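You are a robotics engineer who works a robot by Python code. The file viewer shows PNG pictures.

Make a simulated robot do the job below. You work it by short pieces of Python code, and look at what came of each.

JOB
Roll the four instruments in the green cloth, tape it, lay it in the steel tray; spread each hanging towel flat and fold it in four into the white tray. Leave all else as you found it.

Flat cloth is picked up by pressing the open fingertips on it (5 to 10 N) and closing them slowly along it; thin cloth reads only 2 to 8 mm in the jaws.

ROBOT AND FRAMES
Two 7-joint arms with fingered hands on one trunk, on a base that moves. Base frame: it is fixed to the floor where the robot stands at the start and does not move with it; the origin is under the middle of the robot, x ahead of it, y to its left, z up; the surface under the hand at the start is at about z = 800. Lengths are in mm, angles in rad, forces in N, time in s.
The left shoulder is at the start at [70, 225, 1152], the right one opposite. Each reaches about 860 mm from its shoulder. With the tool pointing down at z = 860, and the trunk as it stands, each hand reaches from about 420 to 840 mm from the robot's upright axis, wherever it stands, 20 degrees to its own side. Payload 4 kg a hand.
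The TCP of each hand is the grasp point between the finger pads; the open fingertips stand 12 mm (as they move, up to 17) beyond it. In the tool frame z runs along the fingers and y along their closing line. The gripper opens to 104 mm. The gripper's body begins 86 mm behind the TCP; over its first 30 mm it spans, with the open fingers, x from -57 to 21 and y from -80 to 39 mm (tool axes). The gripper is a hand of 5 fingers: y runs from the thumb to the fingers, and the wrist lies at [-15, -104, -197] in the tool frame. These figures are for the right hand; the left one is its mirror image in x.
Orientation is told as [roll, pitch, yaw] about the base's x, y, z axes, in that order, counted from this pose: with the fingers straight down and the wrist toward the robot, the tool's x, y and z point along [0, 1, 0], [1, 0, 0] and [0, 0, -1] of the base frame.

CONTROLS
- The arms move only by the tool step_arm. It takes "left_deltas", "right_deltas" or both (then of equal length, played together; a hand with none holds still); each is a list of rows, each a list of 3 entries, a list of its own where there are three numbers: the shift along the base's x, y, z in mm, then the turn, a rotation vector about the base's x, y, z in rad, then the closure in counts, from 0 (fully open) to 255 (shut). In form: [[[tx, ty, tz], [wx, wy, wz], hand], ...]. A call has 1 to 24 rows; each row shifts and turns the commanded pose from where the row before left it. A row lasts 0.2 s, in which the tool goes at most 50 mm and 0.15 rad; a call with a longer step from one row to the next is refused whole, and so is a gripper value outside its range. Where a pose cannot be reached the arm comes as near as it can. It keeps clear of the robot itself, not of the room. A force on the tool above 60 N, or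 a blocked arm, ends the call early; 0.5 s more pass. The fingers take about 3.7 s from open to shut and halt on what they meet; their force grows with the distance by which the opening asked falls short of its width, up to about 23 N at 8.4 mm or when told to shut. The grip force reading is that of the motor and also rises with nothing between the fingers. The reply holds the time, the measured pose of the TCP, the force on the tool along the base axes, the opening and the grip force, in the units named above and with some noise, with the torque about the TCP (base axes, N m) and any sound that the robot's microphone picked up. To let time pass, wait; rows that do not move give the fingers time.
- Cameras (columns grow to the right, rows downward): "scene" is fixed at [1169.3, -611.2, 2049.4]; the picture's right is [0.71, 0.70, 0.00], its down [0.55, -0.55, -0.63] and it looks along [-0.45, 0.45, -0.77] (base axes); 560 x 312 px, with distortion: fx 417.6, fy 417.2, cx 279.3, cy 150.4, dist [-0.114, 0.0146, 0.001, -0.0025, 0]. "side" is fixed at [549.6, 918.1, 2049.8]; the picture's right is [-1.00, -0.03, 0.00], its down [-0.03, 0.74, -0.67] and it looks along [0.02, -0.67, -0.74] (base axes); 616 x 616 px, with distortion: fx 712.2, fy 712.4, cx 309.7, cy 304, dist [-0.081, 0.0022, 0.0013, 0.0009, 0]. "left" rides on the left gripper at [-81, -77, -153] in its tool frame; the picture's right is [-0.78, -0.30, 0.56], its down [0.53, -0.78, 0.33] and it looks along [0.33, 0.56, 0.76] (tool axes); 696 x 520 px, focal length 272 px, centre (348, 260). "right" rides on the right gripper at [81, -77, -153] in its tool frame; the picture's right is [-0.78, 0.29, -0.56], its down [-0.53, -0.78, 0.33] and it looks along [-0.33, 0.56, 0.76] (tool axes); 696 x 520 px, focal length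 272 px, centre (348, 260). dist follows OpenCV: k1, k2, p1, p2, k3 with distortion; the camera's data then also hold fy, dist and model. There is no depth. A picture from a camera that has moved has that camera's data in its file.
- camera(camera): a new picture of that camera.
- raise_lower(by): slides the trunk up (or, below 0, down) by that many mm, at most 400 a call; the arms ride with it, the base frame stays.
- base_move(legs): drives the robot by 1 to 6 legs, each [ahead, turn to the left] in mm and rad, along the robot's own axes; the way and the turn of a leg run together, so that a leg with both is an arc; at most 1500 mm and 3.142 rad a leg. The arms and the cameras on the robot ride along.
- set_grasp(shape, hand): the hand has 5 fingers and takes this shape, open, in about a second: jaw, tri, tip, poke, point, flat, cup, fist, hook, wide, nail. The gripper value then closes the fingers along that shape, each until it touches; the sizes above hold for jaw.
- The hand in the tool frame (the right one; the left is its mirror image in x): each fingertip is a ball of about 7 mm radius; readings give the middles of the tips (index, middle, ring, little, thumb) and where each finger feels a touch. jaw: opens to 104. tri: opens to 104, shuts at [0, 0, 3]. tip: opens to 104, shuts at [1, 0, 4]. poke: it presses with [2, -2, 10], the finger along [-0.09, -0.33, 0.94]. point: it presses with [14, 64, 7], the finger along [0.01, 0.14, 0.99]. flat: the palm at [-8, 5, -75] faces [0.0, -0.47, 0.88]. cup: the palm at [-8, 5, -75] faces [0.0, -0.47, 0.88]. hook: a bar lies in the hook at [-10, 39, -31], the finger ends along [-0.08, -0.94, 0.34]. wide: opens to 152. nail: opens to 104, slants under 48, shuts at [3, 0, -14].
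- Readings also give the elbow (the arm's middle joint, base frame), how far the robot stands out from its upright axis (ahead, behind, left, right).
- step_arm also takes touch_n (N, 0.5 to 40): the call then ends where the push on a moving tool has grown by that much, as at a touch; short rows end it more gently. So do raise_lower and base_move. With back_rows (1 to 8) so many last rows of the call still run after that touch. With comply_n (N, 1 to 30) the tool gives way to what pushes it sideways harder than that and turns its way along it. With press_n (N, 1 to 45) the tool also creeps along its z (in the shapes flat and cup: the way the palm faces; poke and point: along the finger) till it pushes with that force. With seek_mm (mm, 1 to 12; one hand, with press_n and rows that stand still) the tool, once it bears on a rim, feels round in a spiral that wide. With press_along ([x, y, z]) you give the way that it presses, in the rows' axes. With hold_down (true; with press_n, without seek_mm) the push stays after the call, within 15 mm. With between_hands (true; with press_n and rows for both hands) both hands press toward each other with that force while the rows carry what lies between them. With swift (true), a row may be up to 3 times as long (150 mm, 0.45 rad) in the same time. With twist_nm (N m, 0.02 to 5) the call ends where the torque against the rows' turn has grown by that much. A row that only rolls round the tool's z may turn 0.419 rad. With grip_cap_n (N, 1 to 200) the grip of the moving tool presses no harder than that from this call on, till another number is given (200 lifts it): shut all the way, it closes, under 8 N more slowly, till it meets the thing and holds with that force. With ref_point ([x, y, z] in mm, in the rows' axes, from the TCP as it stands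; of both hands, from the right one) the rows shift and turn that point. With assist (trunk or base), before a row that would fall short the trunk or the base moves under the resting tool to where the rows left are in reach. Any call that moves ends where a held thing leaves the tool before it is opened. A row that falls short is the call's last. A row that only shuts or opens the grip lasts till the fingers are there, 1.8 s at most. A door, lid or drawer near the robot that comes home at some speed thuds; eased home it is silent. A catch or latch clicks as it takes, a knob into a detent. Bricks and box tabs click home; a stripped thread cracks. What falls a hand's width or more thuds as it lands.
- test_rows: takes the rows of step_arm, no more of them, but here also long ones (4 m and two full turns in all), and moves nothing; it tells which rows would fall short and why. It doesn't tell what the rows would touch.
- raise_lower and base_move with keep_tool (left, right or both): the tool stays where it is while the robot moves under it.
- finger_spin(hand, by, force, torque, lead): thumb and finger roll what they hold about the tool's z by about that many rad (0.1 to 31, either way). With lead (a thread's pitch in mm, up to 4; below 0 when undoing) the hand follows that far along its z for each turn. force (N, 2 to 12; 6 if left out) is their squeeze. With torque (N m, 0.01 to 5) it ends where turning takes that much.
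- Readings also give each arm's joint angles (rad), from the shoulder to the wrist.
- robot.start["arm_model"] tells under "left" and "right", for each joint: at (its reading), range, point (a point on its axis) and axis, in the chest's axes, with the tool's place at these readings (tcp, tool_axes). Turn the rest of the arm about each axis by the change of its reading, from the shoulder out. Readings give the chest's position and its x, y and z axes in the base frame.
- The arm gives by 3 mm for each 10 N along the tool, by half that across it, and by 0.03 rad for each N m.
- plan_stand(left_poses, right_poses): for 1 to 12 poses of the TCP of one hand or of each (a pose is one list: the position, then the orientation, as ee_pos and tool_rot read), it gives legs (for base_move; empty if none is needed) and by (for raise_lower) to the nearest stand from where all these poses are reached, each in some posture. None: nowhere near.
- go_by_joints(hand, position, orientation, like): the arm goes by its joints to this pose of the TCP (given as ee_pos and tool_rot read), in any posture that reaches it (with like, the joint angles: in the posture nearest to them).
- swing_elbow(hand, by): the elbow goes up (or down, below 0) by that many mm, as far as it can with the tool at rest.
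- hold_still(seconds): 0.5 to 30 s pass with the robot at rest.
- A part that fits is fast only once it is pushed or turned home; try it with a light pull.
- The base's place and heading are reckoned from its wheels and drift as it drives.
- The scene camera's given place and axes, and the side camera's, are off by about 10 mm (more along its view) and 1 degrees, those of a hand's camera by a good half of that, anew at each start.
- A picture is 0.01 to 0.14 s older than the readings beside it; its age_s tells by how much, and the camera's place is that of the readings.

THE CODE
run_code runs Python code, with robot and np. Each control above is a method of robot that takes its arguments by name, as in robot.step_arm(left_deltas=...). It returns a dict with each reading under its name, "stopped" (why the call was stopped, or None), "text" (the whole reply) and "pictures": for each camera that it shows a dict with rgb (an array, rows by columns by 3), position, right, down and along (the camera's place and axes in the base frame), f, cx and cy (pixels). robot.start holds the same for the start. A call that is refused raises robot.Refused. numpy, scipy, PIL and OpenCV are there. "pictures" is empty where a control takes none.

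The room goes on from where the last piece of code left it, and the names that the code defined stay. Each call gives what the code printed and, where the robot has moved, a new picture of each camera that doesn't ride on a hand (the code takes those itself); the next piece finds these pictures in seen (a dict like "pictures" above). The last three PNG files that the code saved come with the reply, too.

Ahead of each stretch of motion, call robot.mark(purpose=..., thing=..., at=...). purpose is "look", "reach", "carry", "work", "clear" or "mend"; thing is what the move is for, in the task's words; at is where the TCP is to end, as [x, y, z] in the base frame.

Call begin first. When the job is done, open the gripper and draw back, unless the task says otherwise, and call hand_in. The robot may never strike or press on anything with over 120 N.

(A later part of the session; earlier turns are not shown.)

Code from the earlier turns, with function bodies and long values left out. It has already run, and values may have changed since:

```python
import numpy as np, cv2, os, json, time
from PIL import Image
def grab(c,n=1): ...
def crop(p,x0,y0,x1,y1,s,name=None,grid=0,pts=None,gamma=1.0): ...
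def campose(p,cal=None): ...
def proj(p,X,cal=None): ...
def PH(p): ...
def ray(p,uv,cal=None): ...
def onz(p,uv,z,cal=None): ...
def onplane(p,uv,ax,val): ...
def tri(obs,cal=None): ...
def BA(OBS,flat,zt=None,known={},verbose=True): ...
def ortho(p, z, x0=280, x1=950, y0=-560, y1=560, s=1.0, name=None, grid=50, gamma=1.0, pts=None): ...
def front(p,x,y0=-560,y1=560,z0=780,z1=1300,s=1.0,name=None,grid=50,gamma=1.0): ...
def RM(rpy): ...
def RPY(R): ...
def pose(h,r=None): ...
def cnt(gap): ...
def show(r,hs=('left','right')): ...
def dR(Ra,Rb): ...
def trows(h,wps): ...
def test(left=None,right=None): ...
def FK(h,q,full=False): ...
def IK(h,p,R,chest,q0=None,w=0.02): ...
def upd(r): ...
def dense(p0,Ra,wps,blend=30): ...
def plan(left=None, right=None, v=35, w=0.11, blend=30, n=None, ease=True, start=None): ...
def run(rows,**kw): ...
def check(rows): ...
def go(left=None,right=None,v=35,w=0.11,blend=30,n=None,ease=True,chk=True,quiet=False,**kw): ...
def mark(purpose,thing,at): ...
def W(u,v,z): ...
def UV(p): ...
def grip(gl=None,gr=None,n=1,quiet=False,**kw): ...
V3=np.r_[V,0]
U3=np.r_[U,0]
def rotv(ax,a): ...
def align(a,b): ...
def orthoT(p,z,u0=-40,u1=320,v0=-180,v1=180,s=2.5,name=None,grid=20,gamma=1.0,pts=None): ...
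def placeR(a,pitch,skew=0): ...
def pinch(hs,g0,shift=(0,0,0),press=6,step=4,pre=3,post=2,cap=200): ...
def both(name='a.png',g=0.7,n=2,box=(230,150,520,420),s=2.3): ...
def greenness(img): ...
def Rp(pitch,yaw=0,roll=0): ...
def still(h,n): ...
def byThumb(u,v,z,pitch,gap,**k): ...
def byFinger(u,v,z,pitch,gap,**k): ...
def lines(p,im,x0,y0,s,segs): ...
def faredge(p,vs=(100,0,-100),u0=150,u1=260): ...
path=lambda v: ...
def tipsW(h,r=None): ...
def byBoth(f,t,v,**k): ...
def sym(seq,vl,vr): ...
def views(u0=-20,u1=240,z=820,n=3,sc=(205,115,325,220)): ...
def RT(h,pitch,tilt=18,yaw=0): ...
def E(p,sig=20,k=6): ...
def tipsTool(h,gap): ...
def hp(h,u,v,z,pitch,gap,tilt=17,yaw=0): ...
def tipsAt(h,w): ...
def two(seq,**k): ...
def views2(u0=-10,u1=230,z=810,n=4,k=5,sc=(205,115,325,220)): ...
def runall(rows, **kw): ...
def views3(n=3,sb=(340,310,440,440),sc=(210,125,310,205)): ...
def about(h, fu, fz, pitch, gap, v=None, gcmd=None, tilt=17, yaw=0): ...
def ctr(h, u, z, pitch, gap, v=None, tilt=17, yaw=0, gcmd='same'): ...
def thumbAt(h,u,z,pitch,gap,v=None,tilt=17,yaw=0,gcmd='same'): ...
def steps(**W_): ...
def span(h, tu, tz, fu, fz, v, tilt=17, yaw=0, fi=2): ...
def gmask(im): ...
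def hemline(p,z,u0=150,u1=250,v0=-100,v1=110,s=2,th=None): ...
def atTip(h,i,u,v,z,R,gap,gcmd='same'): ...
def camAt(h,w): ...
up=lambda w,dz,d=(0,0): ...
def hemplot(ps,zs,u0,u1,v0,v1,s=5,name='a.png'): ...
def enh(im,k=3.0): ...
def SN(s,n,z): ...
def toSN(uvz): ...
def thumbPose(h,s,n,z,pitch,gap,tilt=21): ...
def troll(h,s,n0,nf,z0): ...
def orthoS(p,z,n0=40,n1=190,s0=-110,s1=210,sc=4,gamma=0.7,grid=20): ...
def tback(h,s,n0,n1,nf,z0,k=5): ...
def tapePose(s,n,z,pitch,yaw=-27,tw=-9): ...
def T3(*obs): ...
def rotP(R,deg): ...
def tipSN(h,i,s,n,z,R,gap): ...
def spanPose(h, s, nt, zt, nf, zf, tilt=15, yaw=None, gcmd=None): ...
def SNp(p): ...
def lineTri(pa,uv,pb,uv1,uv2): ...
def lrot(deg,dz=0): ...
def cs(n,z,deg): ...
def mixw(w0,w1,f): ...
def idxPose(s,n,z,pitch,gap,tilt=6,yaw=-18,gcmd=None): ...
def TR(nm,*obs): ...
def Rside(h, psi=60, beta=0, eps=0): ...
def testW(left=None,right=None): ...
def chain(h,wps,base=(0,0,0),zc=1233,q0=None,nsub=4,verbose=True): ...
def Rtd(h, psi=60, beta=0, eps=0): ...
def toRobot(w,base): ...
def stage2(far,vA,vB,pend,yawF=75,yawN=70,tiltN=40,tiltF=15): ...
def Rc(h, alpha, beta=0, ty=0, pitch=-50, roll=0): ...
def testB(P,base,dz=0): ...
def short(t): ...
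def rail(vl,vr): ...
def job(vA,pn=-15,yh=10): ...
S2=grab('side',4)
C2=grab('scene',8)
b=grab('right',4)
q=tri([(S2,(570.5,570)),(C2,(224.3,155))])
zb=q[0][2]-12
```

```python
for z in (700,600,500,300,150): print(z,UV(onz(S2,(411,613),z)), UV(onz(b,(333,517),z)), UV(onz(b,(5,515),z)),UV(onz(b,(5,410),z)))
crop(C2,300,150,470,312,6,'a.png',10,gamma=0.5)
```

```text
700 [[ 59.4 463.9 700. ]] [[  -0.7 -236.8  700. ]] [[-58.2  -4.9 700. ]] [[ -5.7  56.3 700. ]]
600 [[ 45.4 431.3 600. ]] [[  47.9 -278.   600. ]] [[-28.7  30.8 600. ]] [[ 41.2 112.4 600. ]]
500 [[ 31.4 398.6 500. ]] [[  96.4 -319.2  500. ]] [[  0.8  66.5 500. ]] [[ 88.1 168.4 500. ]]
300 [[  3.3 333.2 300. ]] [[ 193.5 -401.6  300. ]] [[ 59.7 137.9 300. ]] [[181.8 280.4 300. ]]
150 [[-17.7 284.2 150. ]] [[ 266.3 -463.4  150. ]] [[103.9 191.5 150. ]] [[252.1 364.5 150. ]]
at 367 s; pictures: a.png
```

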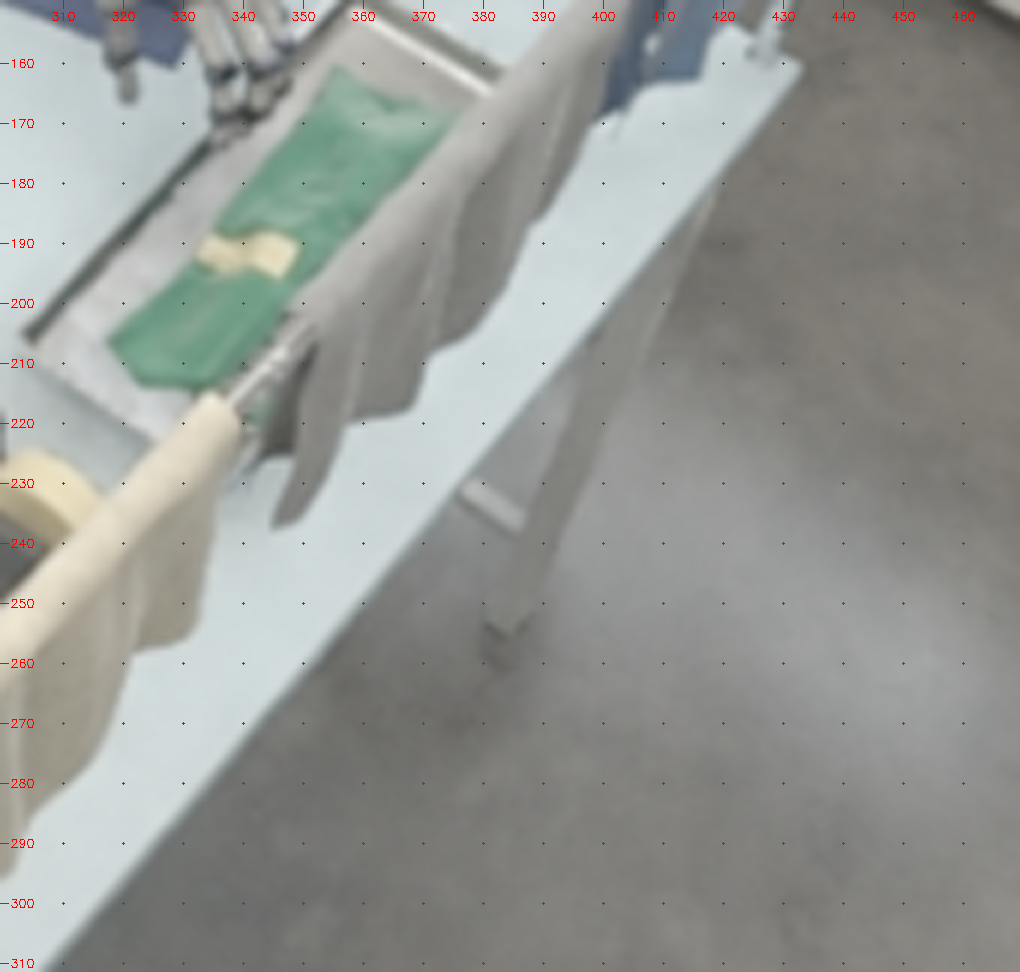

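```python
def thumbW(h,u,v,z,R,gap,gcmd=None): return (W(u,v,z)-R@tipsTool(h,gap)[4],R,gap if gcmd is None else gcmd)
def wristAt(h,w): return UV(w[0]+w[1]@np.array([15 if h=='left' else -15,-104,-197.]))
pre={'left':thumbW('left',478,165,1020,Rtd('left',60,0,15),44),'right':thumbW('right',462,-147,1030,Rtd('right',60,0,15),44)}
for h in pre: print(h,'cam',camAt(h,pre[h]).round(0),'wrist',wristAt(h,pre[h]).round(0),tipsAt(h,pre[h]).round(0).tolist())
sh=np.array([140.,0,0])
P={h:(pre[h][0]-sh,)+pre[h][1:] for h in pre}
pl,Rl=pose('left'); pr,Rr=pose('right')
mid={h:mixw(pose(h),P[h],0.5) for h in P}
mid={h:(mid[h][0]+np.array([0,0,20]),mid[h][1],44) for h in P}
rows,ps=plan(left=[mid['left'],P['left']],right=[mid['right'],P['right']],v=40,w=0.13)
print(len(rows['left']),check(rows)[:300])
for h in ps: print(h,'min cam z',min(camAt(h,w)[2] for w in ps[h]),'min wrist z',min(wristAt(h,w)[2] for w in ps[h]))
```

```text
left cam [366. 259. 911.] wrist [342. 327. 992.] [[449.0, 114.0, 1028.0], [449.0, 118.0, 1044.0], [445.0, 123.0, 1060.0], [434.0, 132.0, 1073.0], [478.0, 165.0, 1020.0]]
right cam [ 350. -241.  921.] wrist [ 326. -309. 1002.] [[433.0, -96.0, 1038.0], [433.0, -100.0, 1054.0], [429.0, -105.0, 1070.0], [418.0, -114.0, 1083.0], [462.0, -147.0, 1030.0]]
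17 every row is in reach
left fingertips at the last pose, as now bent (base frame): [[652.0, 120.0, 1030.0], [652.0, 124.0, 1047.0], [647.0, 129.0, 1063.0], [635.0, 137.0, 1075.0], [686.0, 190.0, 1018.0]]
right fingertips at the last pose, as now bent (base frame): [[652.0, -83.0, 1037.0], [652.0, -87
left min cam z 910.8463276106772 min wrist z 990.0009412765492
right min cam z 913.8941989696534 min wrist z 980.6892971194546
at 367 s; pictures: scene, side
```

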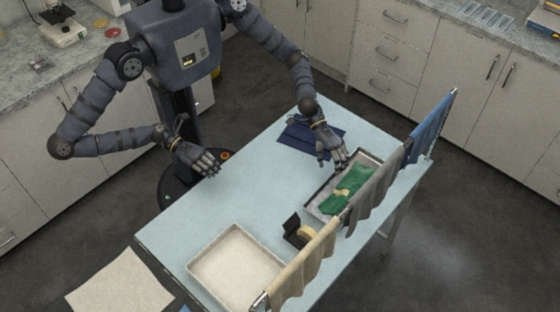

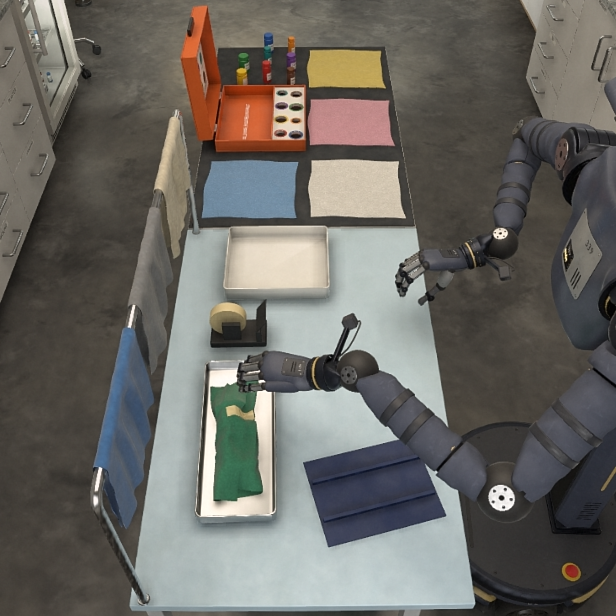

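```python
mark('reach','grey towel',pre['left'][0])
r=run(rows); show(r)
a0=grab('left',3); b0=grab('right',5)
Image.fromarray(np.hstack([crop(a0,0,0,696,520,1,None,0,gamma=0.8),crop(b0,0,0,696,520,1,None,0,gamma=0.8)])).save('a.png')
r=upd(robot.base_move(legs=[[140,0]])); show(r); print(r['robot x, y, heading'],r['chest position'])
a=grab('left',3); b=grab('right',5)
Image.fromarray(np.hstack([crop(a,0,0,696,520,1,None,0,gamma=0.8),crop(b,0,0,696,520,1,None,0,gamma=0.8)])).save('b.png')
```

```text
t 370.9 stopped: None
  left [ 665.6  156.3 1026.7] rpy [  97.5  -13.1 -117.4] F [-2.3  1.8  2.7] gap 44.8 gf 0.1
  right [ 663.7 -108.  1036.1] rpy [-97.7 -13.1 124.4] F [ 1.1 -1.6  5.1] gap 43.6 gf 0.0
   left joints allow a turn about the tool's z of [2.094, -2.269]
   right joints allow a turn about the tool's z of [1.396, -1.92]
t 372.6 stopped: None
  left [ 807.1  156.8 1025.3] rpy [  97.3  -13.2 -117.3] F [-1.1  1.3  2.3] gap 44.8 gf 0.0
  right [ 805.5 -107.8 1035.1] rpy [-97.6 -13.2 124.4] F [ 3.7 -0.9  5.1] gap 43.6 gf 0.1
[138.4, 0.3, 0.004] [142.1, -0.7, 1234.3]
at 373 s; pictures: scene, side, a.png, b.png
```

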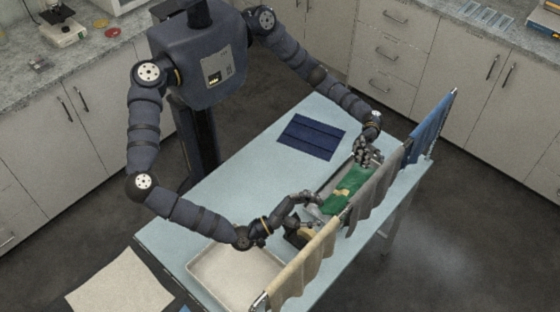

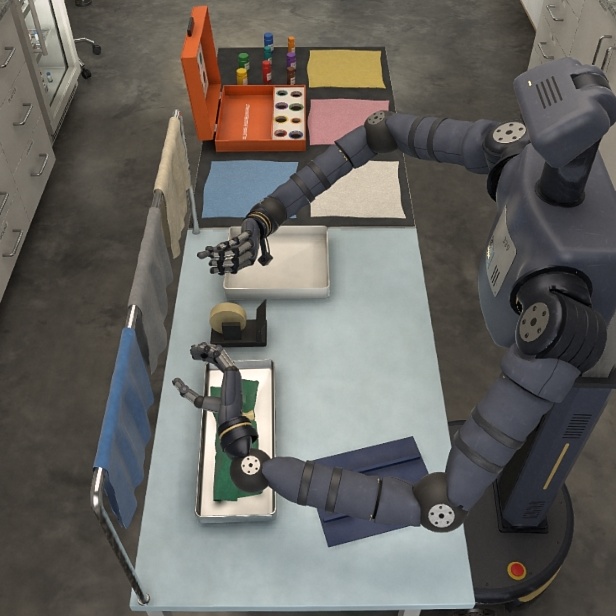

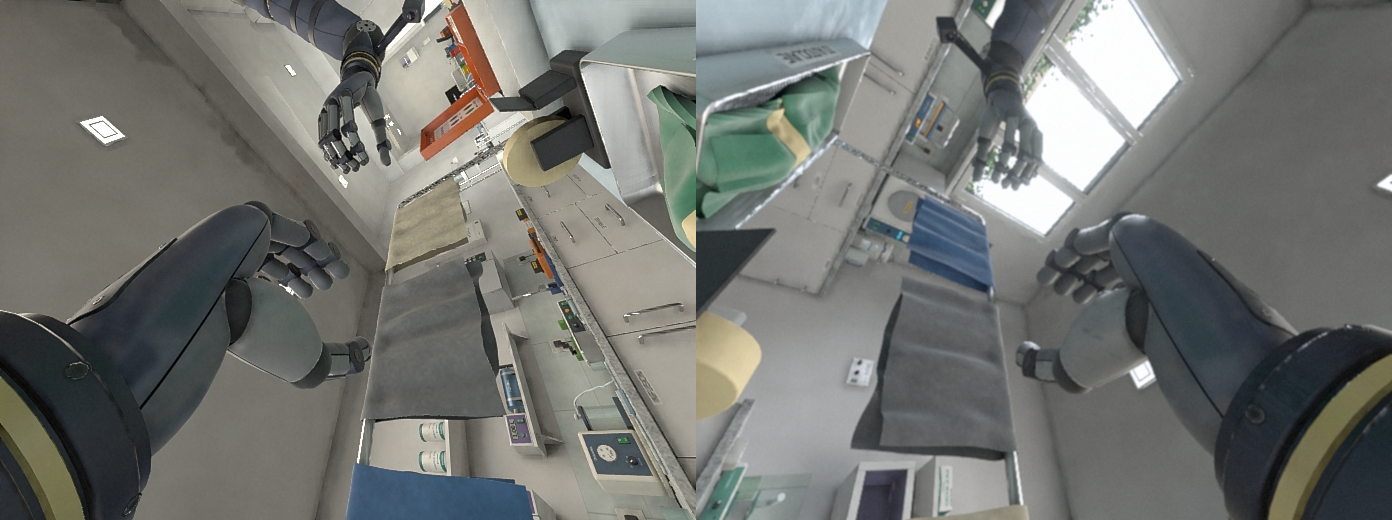

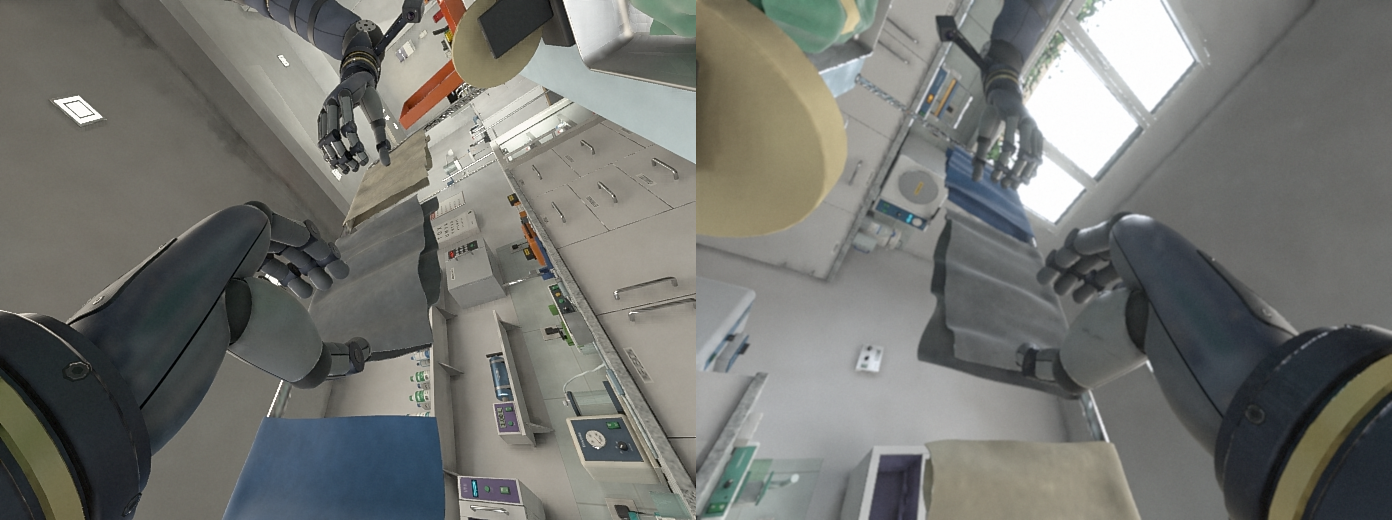

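```python
def pair(name,*cs):
    ims=[crop(p,x0,y0,x1,y1,s,None,g,gamma=gm) for p,x0,y0,x1,y1,s,g,gm in cs]; H=max(len(i) for i in ims)
    Image.fromarray(np.hstack([np.pad(i,((0,H-len(i)),(0,4),(0,0))) for i in ims])).save(name)
pair('a.png',(a0,400,340,520,440,6,10,0.7),(a,350,280,460,380,6,10,0.7))
pair('b.png',(b0,140,380,260,480,6,10,0.7),(b,210,300,330,400,6,10,0.7))
pair('c.png',(b0,170,260,250,340,6,10,0.7),(b,220,195,300,275,6,10,0.7),(a,390,180,460,260,6,10,0.7))
```

```text
at 373 s; pictures: a.png, b.png, c.png
```

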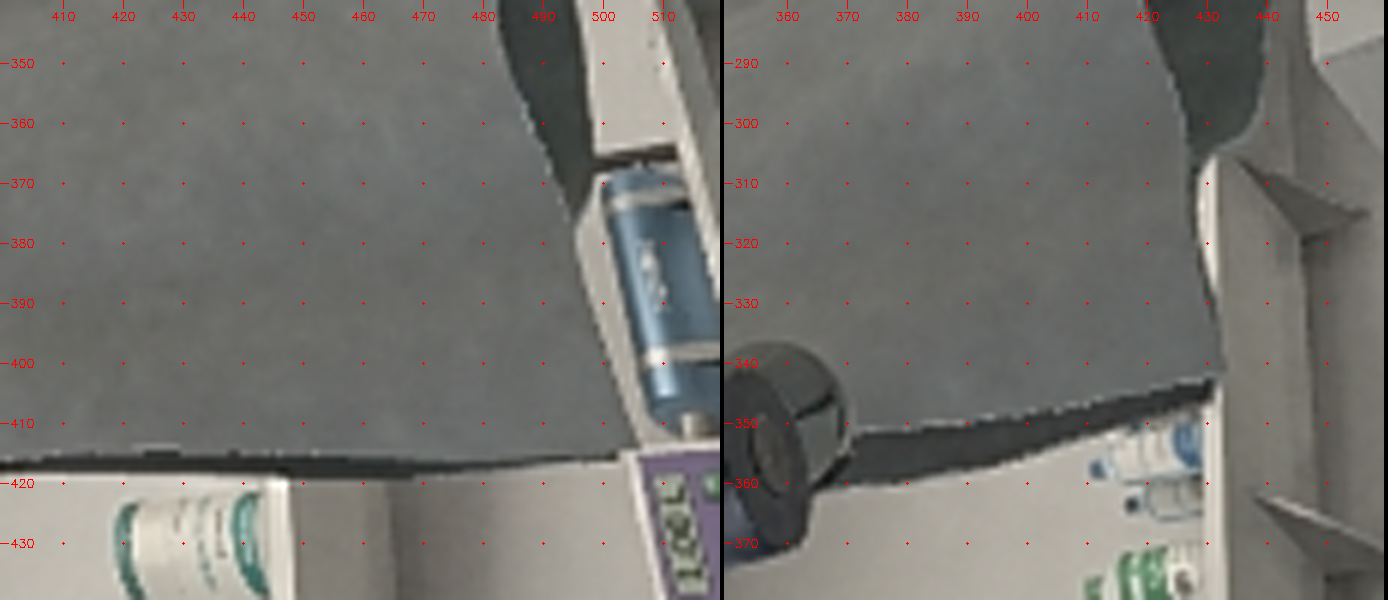

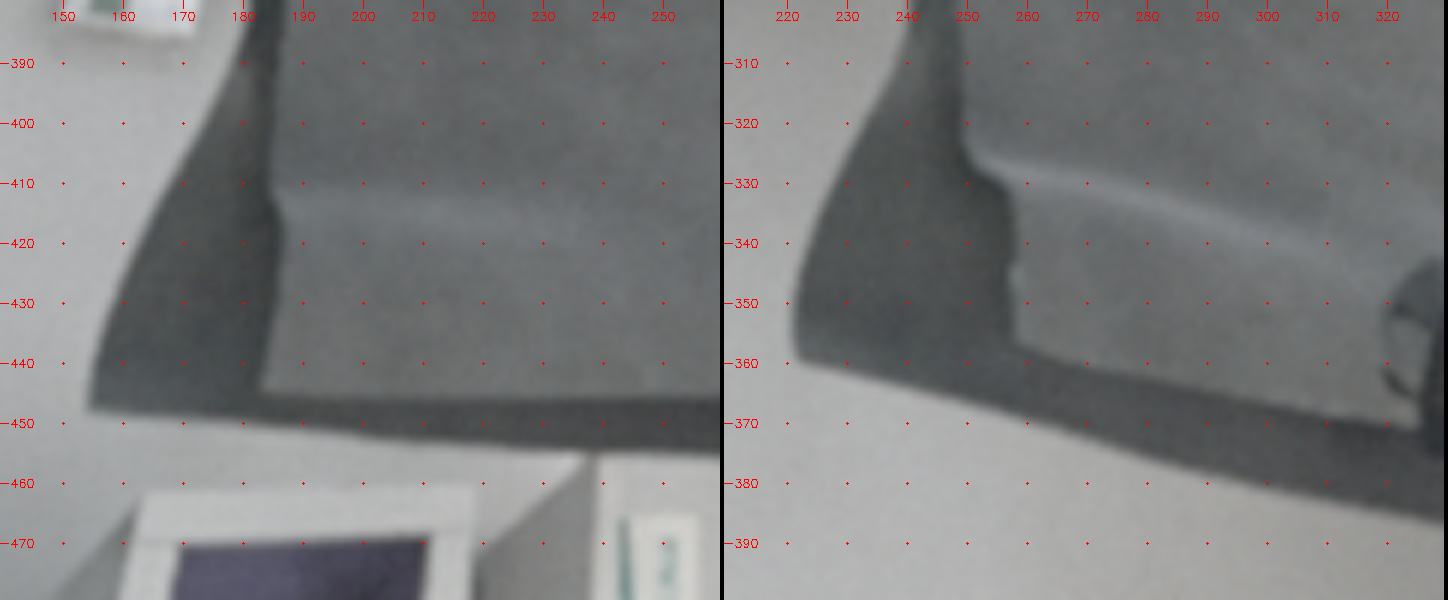

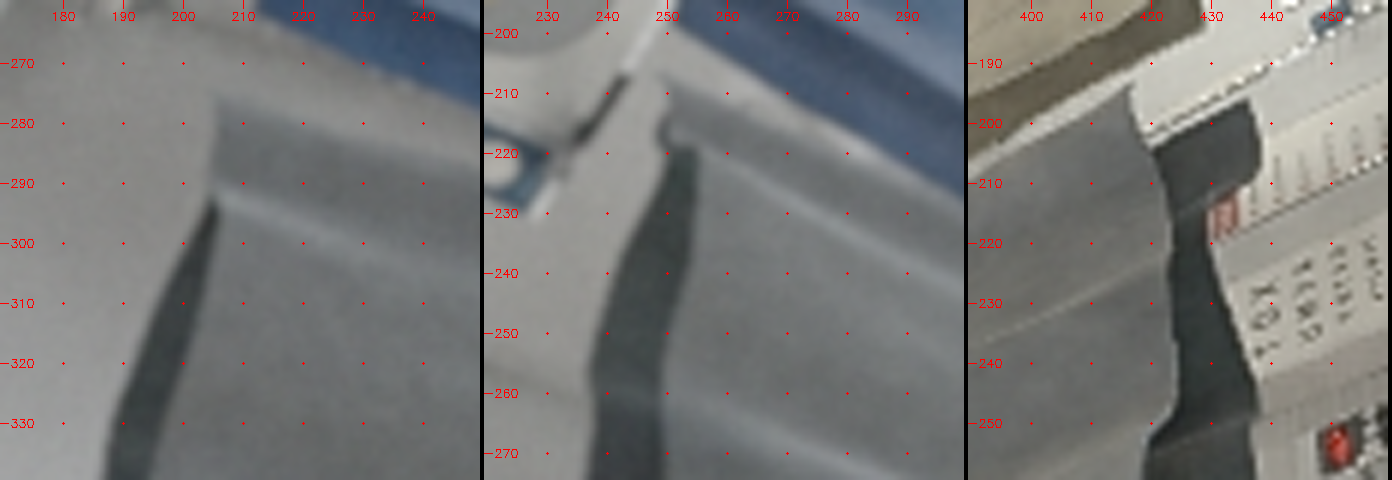

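```python
TR('L near',(a0,(505,414)),(a,(433,342))); TR('L near +side',(a,(433,342)),(S2,(151,374)))
TR('L far',(a0,(502.5,416)),(a,(431,346)))
TR('R near',(b0,(183,444.5)),(b,(258,357.5))); TR('R near ab',(b,(258,357.5)),(a,(417,193.5)))
TR('R far',(b0,(154,448)),(b,(221.5,359))); TR('R far ab',(b,(221.5,359)),(a,(436,196)))
def curveTri(pa,uv,pb,poly):
    o,d=ray(pa,uv); d=d[0]; ts=np.arange(60,900,0.25); X=o+ts[:,None]*d; q=proj(pb,X)
    poly=np.array(poly,float); pp=np.vstack([np.linspace(poly[i],poly[i+1],60) for i in range(len(poly)-1)])
    dd=np.min(np.linalg.norm(q[:,None]-pp[None],axis=2),axis=1); i=int(np.argmin(dd)); return UV(X[i]).round(1),round(float(dd[i]),1)
nearL0=[(380,416),(400,415.5),(430,414.3),(450,415),(465,416.2),(485,415.3),(505,414)]
farL0=[(380,418),(400,418.3),(440,419),(465,419),(485,417),(502.5,416)]
for uv in [(372,352),(385,351),(400,348.5),(415,345.5)]: print('near',uv,curveTri(a,uv,a0,nearL0))
for uv in [(372,361),(385,359),(400,355),(415,350)]: print('far',uv,curveTri(a,uv,a0,farL0))
nearR0=[(183,444.5),(200,445.5),(230,446),(260,445.5),(290,446)]; farR0=[(154,448),(175,449.5),(200,452),(230,454.5),(260,455.5)]
for uv in [(275,361.5),(295,365.5),(320,370)]: print('Rnear',uv,curveTri(b,uv,b0,nearR0))
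for uv in [(245,365.5),(270,372.5),(295,380)]: print('Rfar',uv,curveTri(b,uv,b0,farR0))
```

```text
L near [537.5 130.9 995.2] [ 0.4 -0.4 -0.3  0.3]
L near +side [537.  130.5 994.9] [-0.3 -0.5 -1.   1.1]
L far [541.9 130.7 999.2] [ 0.3 -0.4 -0.3  0.3]
R near [ 522.1 -112.7 1011.8] [-0.1 -0.1  0.1  0.1]
R near ab [ 522.1 -112.9 1010.5] [-1.4  0.  -2.6  0.1]
R far [ 538.3 -109.   990.4] [-1.1 -0.9  0.9  0.7]
R far ab [ 538.7 -108.3  988.9] [-1.1 -0.1 -2.1  0.3]
near (372, 352) (array([ 531.1,  131.3, 1049.5]), 0.0)
near (385, 351) (array([ 531.9,  132.8, 1036. ]), 0.1)
near (400, 348.5) (array([ 533. ,  133. , 1021.9]), 0.0)
near (415, 345.5) (array([ 533.9,  132.8, 1008.5]), 0.0)
far (372, 361) (array([ 548.3,  127.5, 1062.9]), 0.0)
far (385, 359) (array([ 548. ,  128.6, 1047.8]), 0.1)
far (400, 355) (array([ 545.6,  129.7, 1030.2]), 0.1)
far (415, 350) (array([ 541.8,  130.9, 1013.3]), 0.0)
Rnear (275, 361.5) (array([ 521.4, -113.7, 1026.4]), 0.0)
Rnear (295, 365.5) (array([ 521.4, -113.8, 1045.5]), 0.1)
Rnear (320, 370) (array([ 520.4, -114.2, 1071.4]), 0.1)
Rfar (245, 365.5) (array([ 537.1, -111.3, 1008.5]), 0.1)
Rfar (270, 372.5) (array([ 537.9, -113.3, 1031.3]), 0.2)
Rfar (295, 380) (array([ 541.4, -114.1, 1058.5]), 0.2)
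at 373 s; pictures: none, as the robot has not moved
```

```python
RL=Rtd('left',60,0,15); RR=Rtd('right',60,0,15)
Lw=[thumbW('left',*q,RL,44) for q in [(527,150,1048),(539.5,137,1048),(546,121,1046),(547.5,118,1013)]]
Rw=[thumbW('right',*q,RR,44) for q in [(517,-132,1042),(529.5,-119,1042),(536,-103,1040),(537.5,-100,1028)]]
rows,ps=plan(left=Lw,right=Rw,v=12,blend=6)
t=check(rows); print(len(rows['left']),t[:200]); assert 'every row' in t
print(camAt('left',Lw[-1]),camAt('right',Rw[-1]))
mark('reach','grey towel',Lw[-1][0])
r=run(rows); show(r)
for h in ('left','right'): print(tipsW(h).round(0).tolist())
a=grab('left',3); b=grab('right',5); S2=grab('side',3)
pair('a.png',(a,250,190,480,440,3,20,0.7),(b,215,190,445,440,3,20,0.7))
crop(S2,110,180,260,420,4,'b.png',10,gamma=0.7)
```

```text
12 every row is in reach
left fingertips at the last pose, as now bent (base frame): [[866.0, 85.0, 1022.0], [866.0, 90.0, 1038.0], [861.0, 95.0, 1054.0], [850.0, 102.0, 1067.0], [892.0, 138.0, 1014.0]]

[435.9 211.7 904. ] [ 425.9 -193.7  919. ]
t 375.5 stopped: None
  left [ 875.6  113.6 1019.8] rpy [  97.6  -12.7 -117.9] F [-2.4  1.1  2. ] gap 44.8 gf 0.1
  right [ 874.8  -57.6 1035.9] rpy [-97.8 -13.2 124.1] F [ 0.2 -4.   5.4] gap 43.6 gf 0.0
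   left joints allow a turn about the tool's z of [2.094, -2.094]
   right joints allow a turn about the tool's z of [0.873, -2.094]
[[518.0, 67.0, 1021.0], [517.0, 71.0, 1038.0], [513.0, 77.0, 1054.0], [501.0, 84.0, 1066.0], [547.0, 118.0, 1014.0]]
[[507.0, -48.0, 1038.0], [508.0, -53.0, 1053.0], [503.0, -60.0, 1070.0], [493.0, -66.0, 1083.0], [536.0, -101.0, 1030.0]]
at 376 s; pictures: scene, side, a.png, b.png
```

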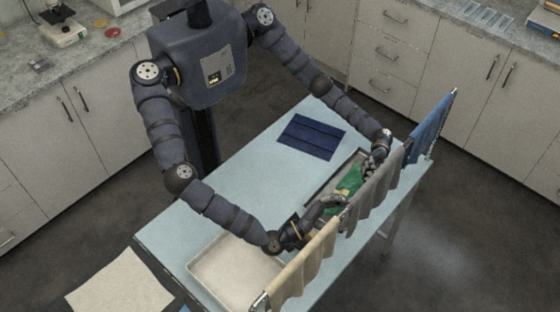

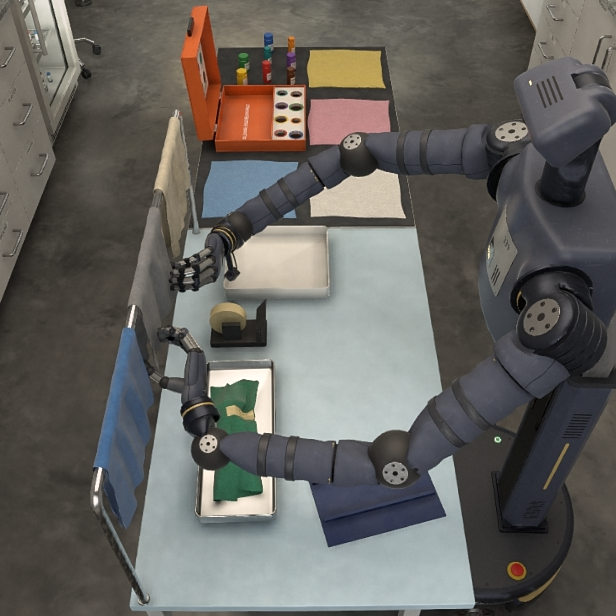

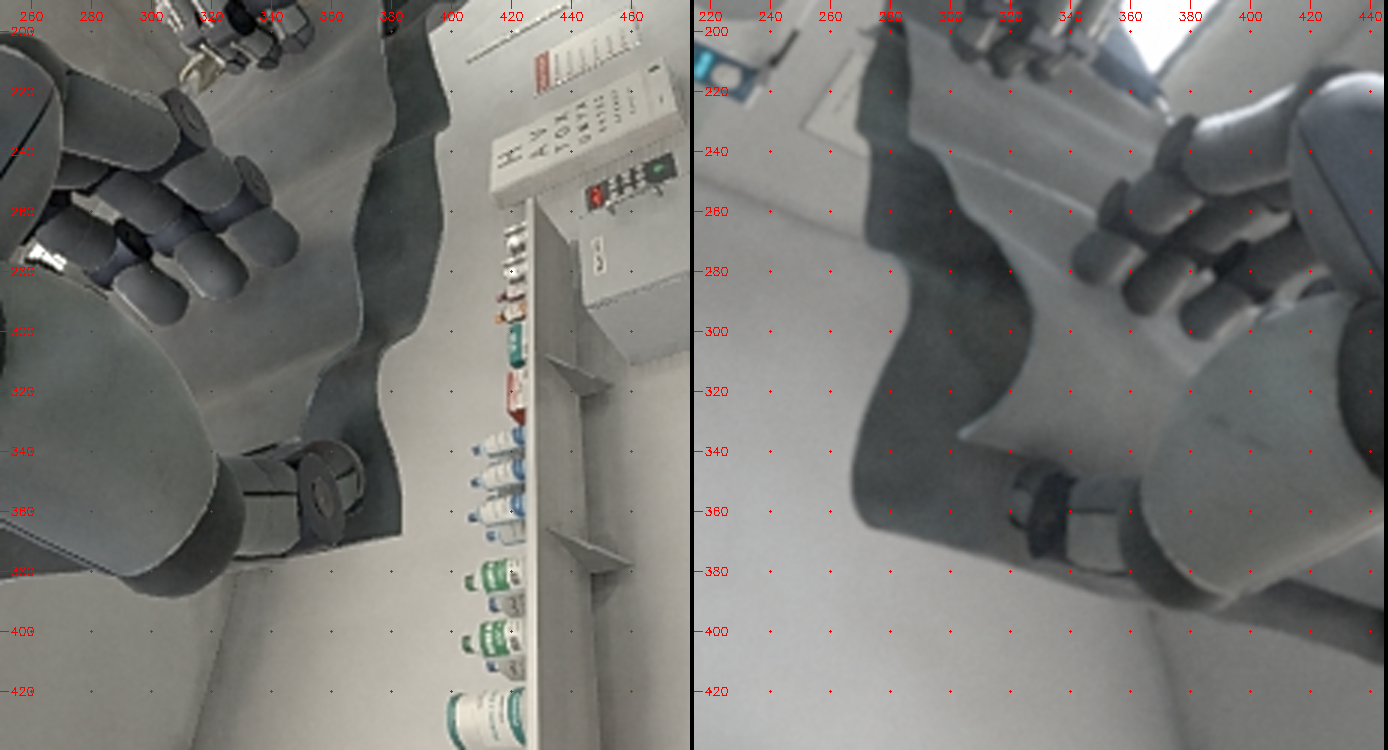

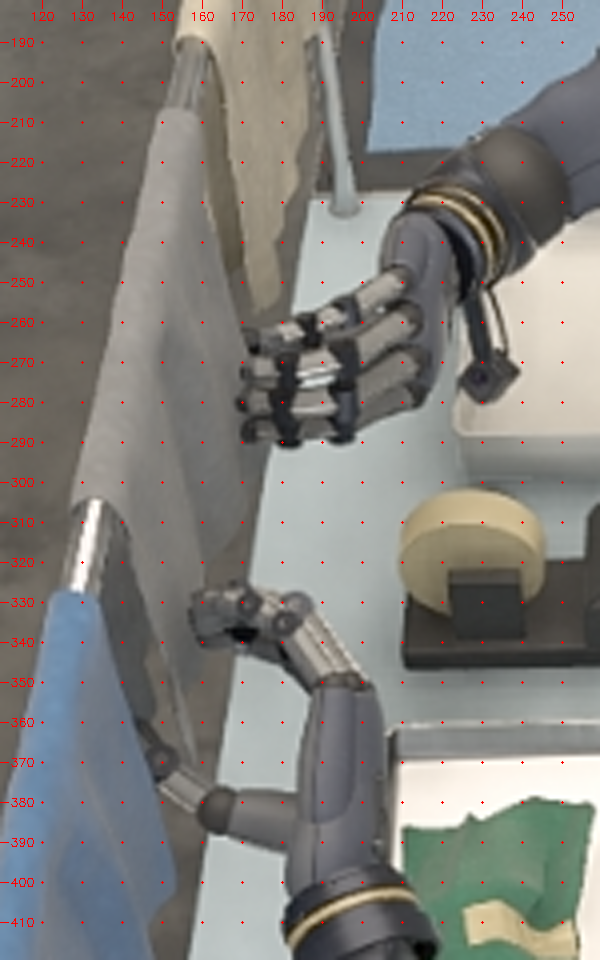

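```python
pair('a.png',(a,270,130,400,260,5,10,0.7),(b,260,130,390,260,5,10,0.7))
pair('b.png',(a,300,280,400,380,6,10,0.7),(S2,130,320,190,400,8,10,0.7))
def inTool(h,uvz):
    p,R=pose(h); return ((W(*uvz)-p)@R).round(1)
q=TR('Lcorner',(a,(350,335)),(S2,(157,372.5))); print(inTool('left',q))
for t in (150,160,170,180,190,200):
    o,d=ray(b,(303,334)); X=o+t*d[0]; print(t,UV(X).round(0),inTool('right',UV(X)),proj(a,X).round(0))
```

```text
Lcorner [524.8 127.6 997.7] [-0.1 -0.2 -0.5  0.4]
[-12.9 -30.8 -21.8]
150 [ 511. -107.  993.] [ 32.9 -31.9 -26.9] [[387. 160.]]
160 [ 517. -101.  998.] [ 29.5 -29.1 -17.9] [[386. 169.]]
170 [ 524.  -96. 1003.] [ 26.2 -26.3  -8.9] [[385. 177.]]
180 [ 530.  -90. 1009.] [ 22.8 -23.4   0.1] [[384. 186.]]
190 [ 536.  -84. 1014.] [ 19.4 -20.6   9.1] [[383. 195.]]
200 [ 543.  -78. 1019.] [ 16.1 -17.8  18.1] [[382. 203.]]
at 376 s; pictures: a.png, b.png
```

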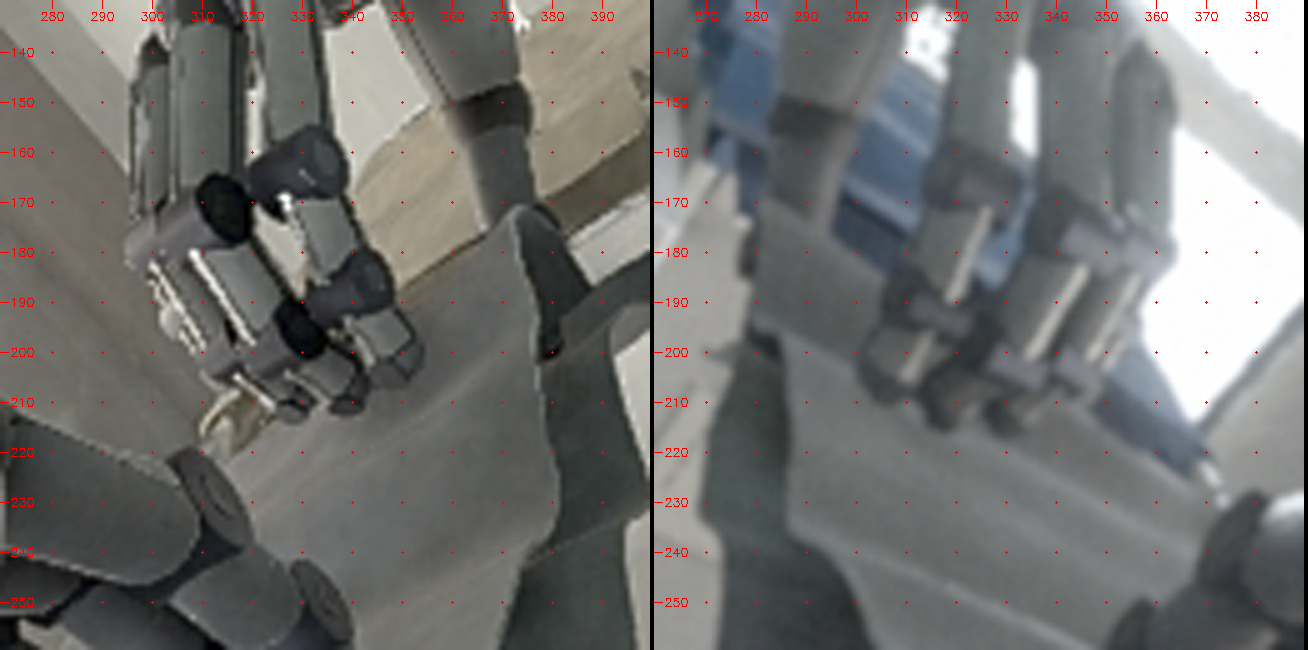

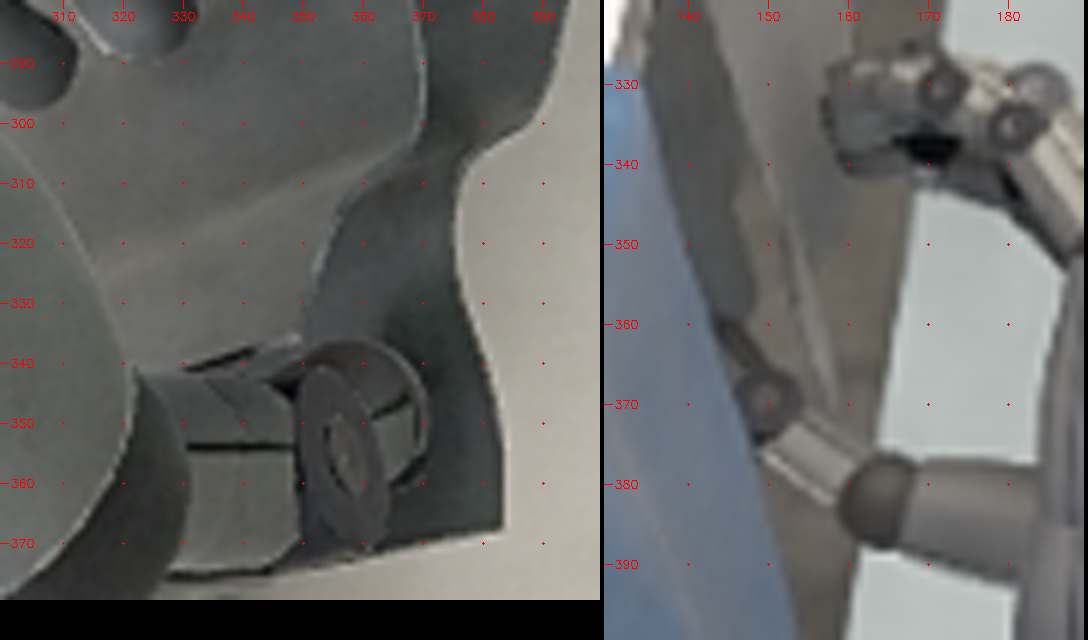

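```python
pl,Rl=pose('left'); pr,Rr=pose('right')
fs=[0.25,0.5,0.75,1,1,1,1,1]
Lw=[(pl-Rl[:,1]*11*f,Rl,0) for f in (0.1,0.25,0.45,0.65,0.85,1,1,1)]
Rw=[(pr-Rr[:,1]*10*min(1,f*1.4)+Rr[:,2]*5*max(0,f*2-1),Rr,44) for f in fs]
mark('reach','grey towel',Lw[-1][0])
r=run(steps(left=Lw,right=Rw),grip_cap_n=14); show(r)
a=grab('left',3); b=grab('right',5); S2=grab('side',3)
pair('a.png',(a,280,130,430,400,3.5,10,0.7),(b,240,150,430,410,3.5,10,0.7))
```

```text
t 377.7 stopped: None
  left [ 880.7  122.7 1017.7] rpy [  97.6  -12.7 -117.9] F [-3.   1.6  2.2] gap 0.0 gf 0.6
  right [ 884.9  -63.  1033.7] rpy [-97.8 -13.2 124.1] F [ 0.9 -3.9  4.1] gap 43.6 gf 0.1
   left_mean force [-2.87, 1.77, 2.21]
   right_mean force [0.91, -3.74, 4.11]
   left joints allow a turn about the tool's z of [2.094, -2.094]
   right joints allow a turn about the tool's z of [0.698, -2.094]
at 379 s; pictures: scene, side, a.png
```

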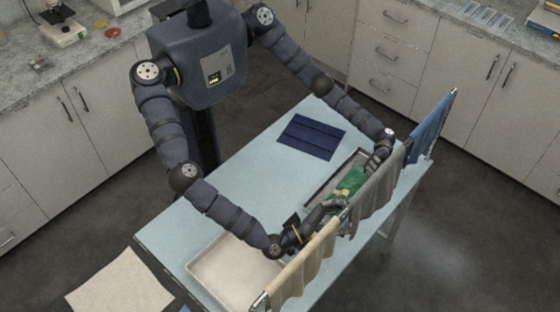

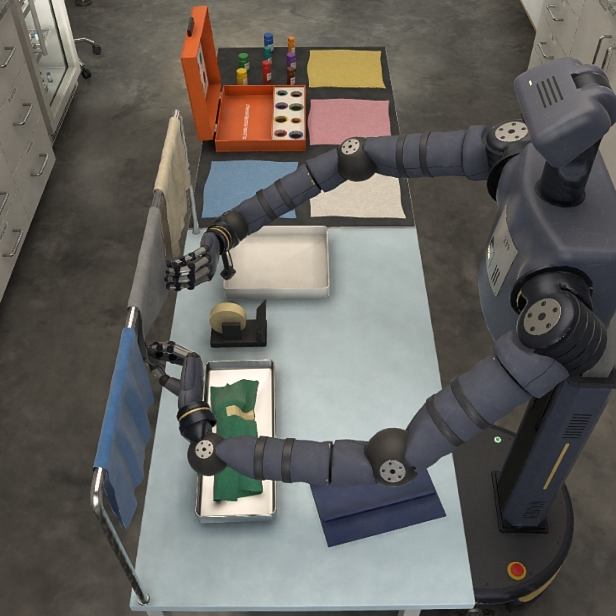

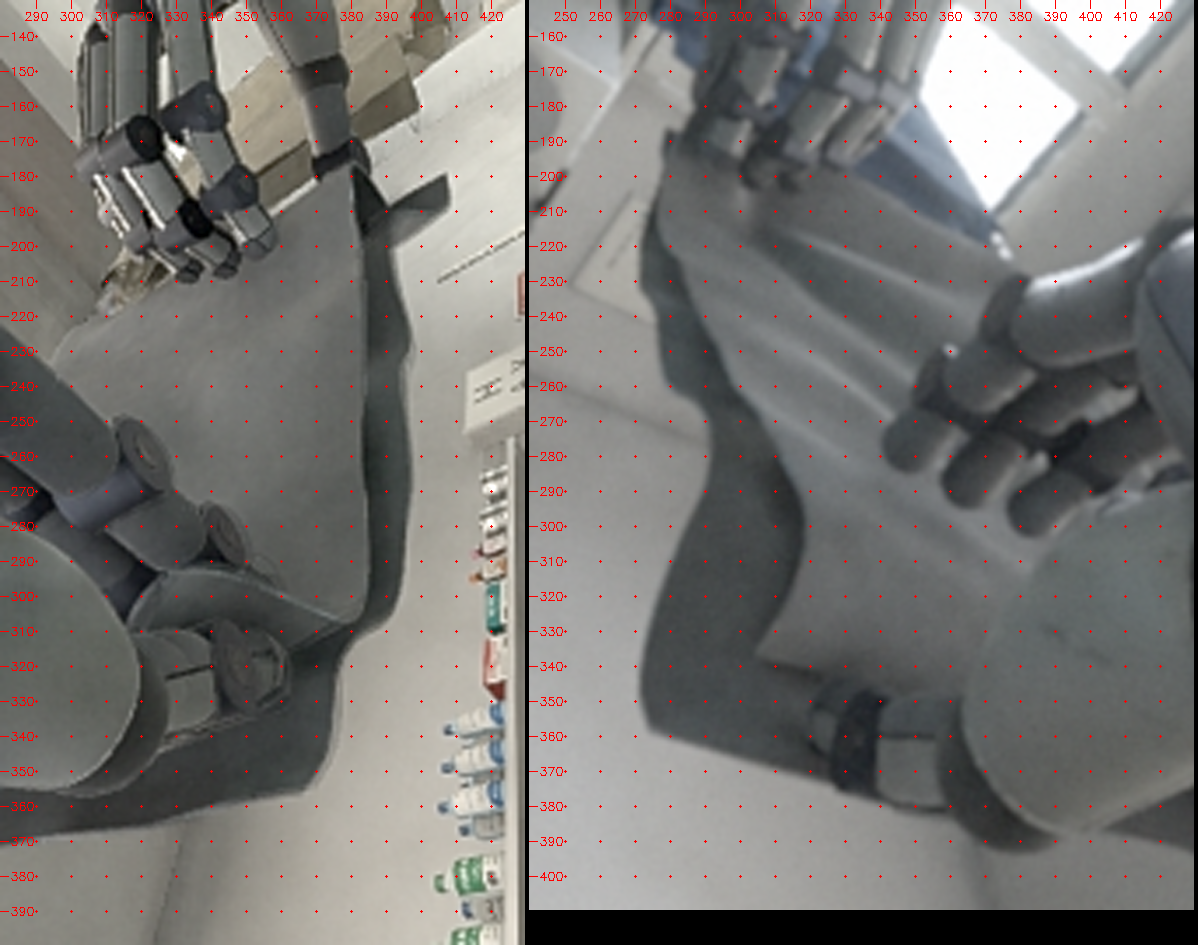

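```python
pr,Rr=pose('right')
w=(pr+9*U3-7*V3,Rr,44)
mark('reach','grey towel',w[0])
r=go(right=[w],n=3); print(tipsW('right')[4])
a=grab('left',3); b=grab('right',5)
pair('a.png',(a,280,130,430,400,3.5,10,0.7),(b,240,150,430,410,3.5,10,0.7))
```

```text
t 379.7 stopped: None
  right [ 894.   -69.5 1033.8] rpy [-97.7 -13.2 124.1] F [ 1.8 -2.1  3.9] gap 43.6 gf 0.1
   right joints allow a turn about the tool's z of [0.524, -2.094]
[ 554.9 -114.  1027.4]
at 381 s; pictures: scene, side, a.png
```

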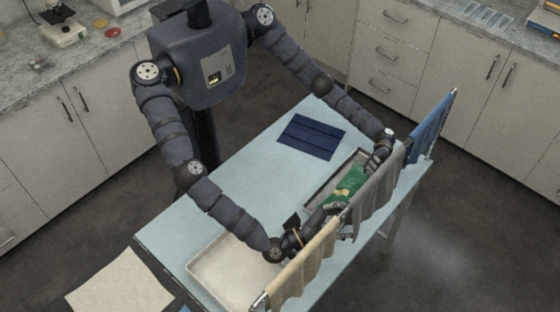

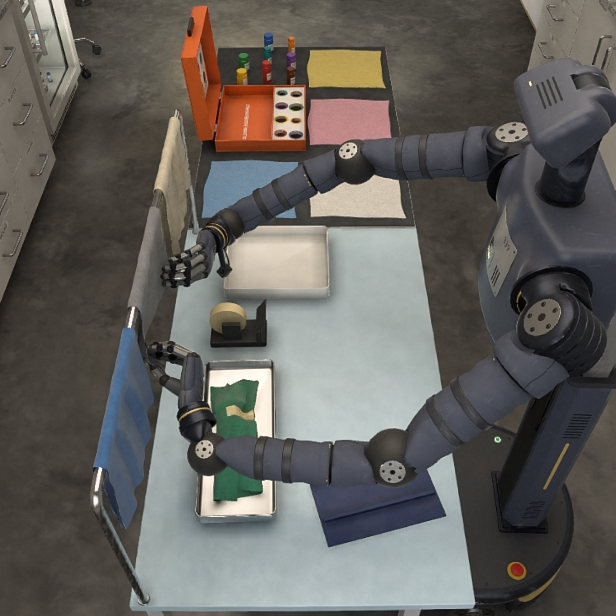

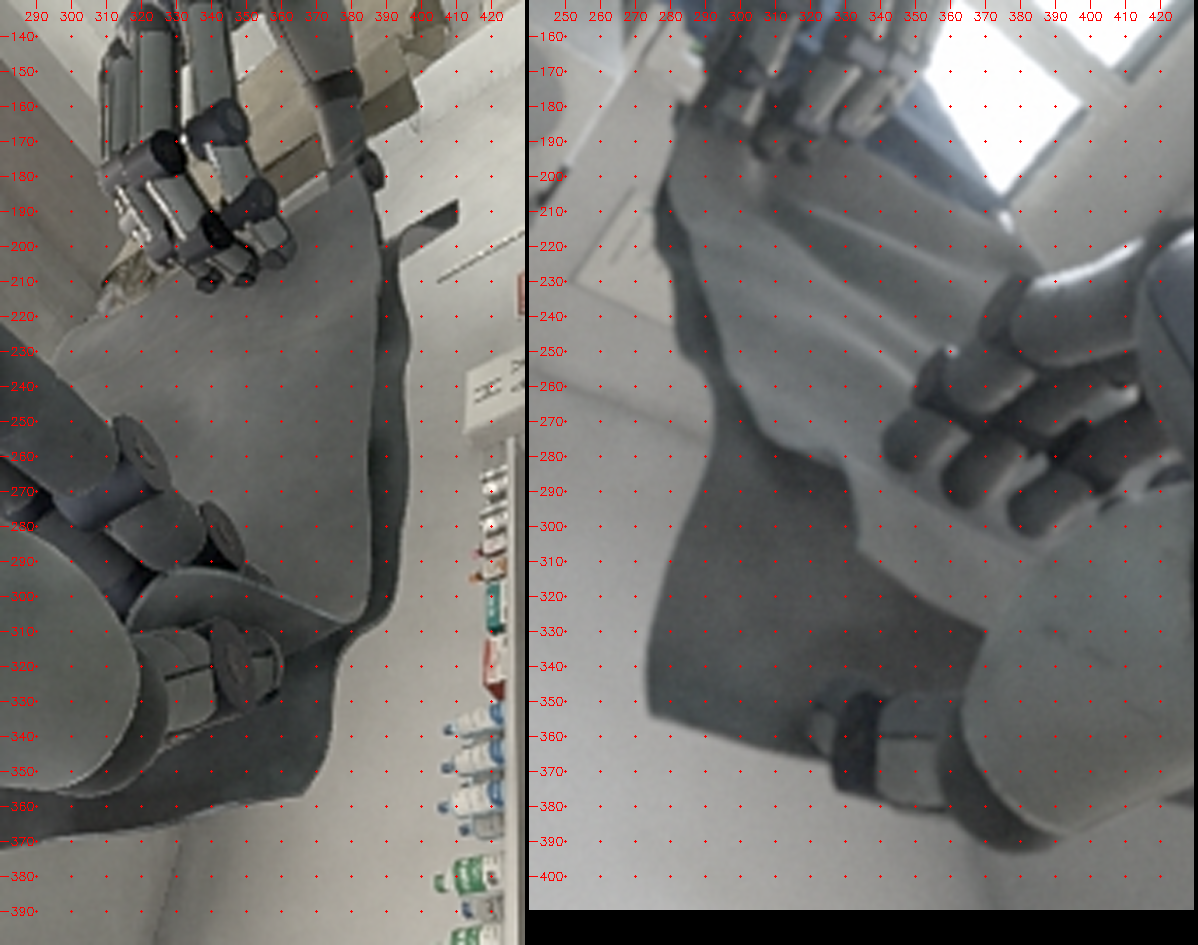

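```python
q=TR('Rcorner',(a,(382.5,179)),(b,(333.5,306.5))); t_=inTool('right',q); print(t_)
pr,Rr=pose('right')
d=np.array([np.clip(t_[0]-13,-5,8),-3,np.clip(t_[2]+22,-5,5)])
print(d)
Rw=[(pr+Rr@d*f,Rr,0) for f in (0.2,0.45,0.7,0.9,1,1)]
mark('reach','grey towel',Rw[-1][0])
r=run(steps(right=Rw)); r=run({'right':still('right',3)}); show(r)
a=grab('left',3); b=grab('right',5)
pair('a.png',(a,280,130,430,400,3.5,10,0.7),(b,240,150,430,410,3.5,10,0.7))
```

```text
Rcorner [ 526.2  -96.7 1013.3] [-6.1 -1.4 -3.1  0.9]
[ 17.8  -5.7 -15.4]
[ 4.8 -3.   5. ]
t 384.0 stopped: None
  left [ 880.7  122.7 1017.6] rpy [  97.6  -12.7 -117.9] F [-3.2  0.6  1.6] gap 0.0 gf 14.2
  right [ 899.   -67.7 1029.3] rpy [-97.8 -13.2 124.1] F [ 2.  -2.4  4.4] gap 0.0 gf 14.0
   left_mean force [-3.18, 0.6, 1.6]
   right_mean force [1.76, -2.51, 4.51]
   right joints allow a turn about the tool's z of [0.349, -2.094]
at 384 s; pictures: scene, side, a.png
```

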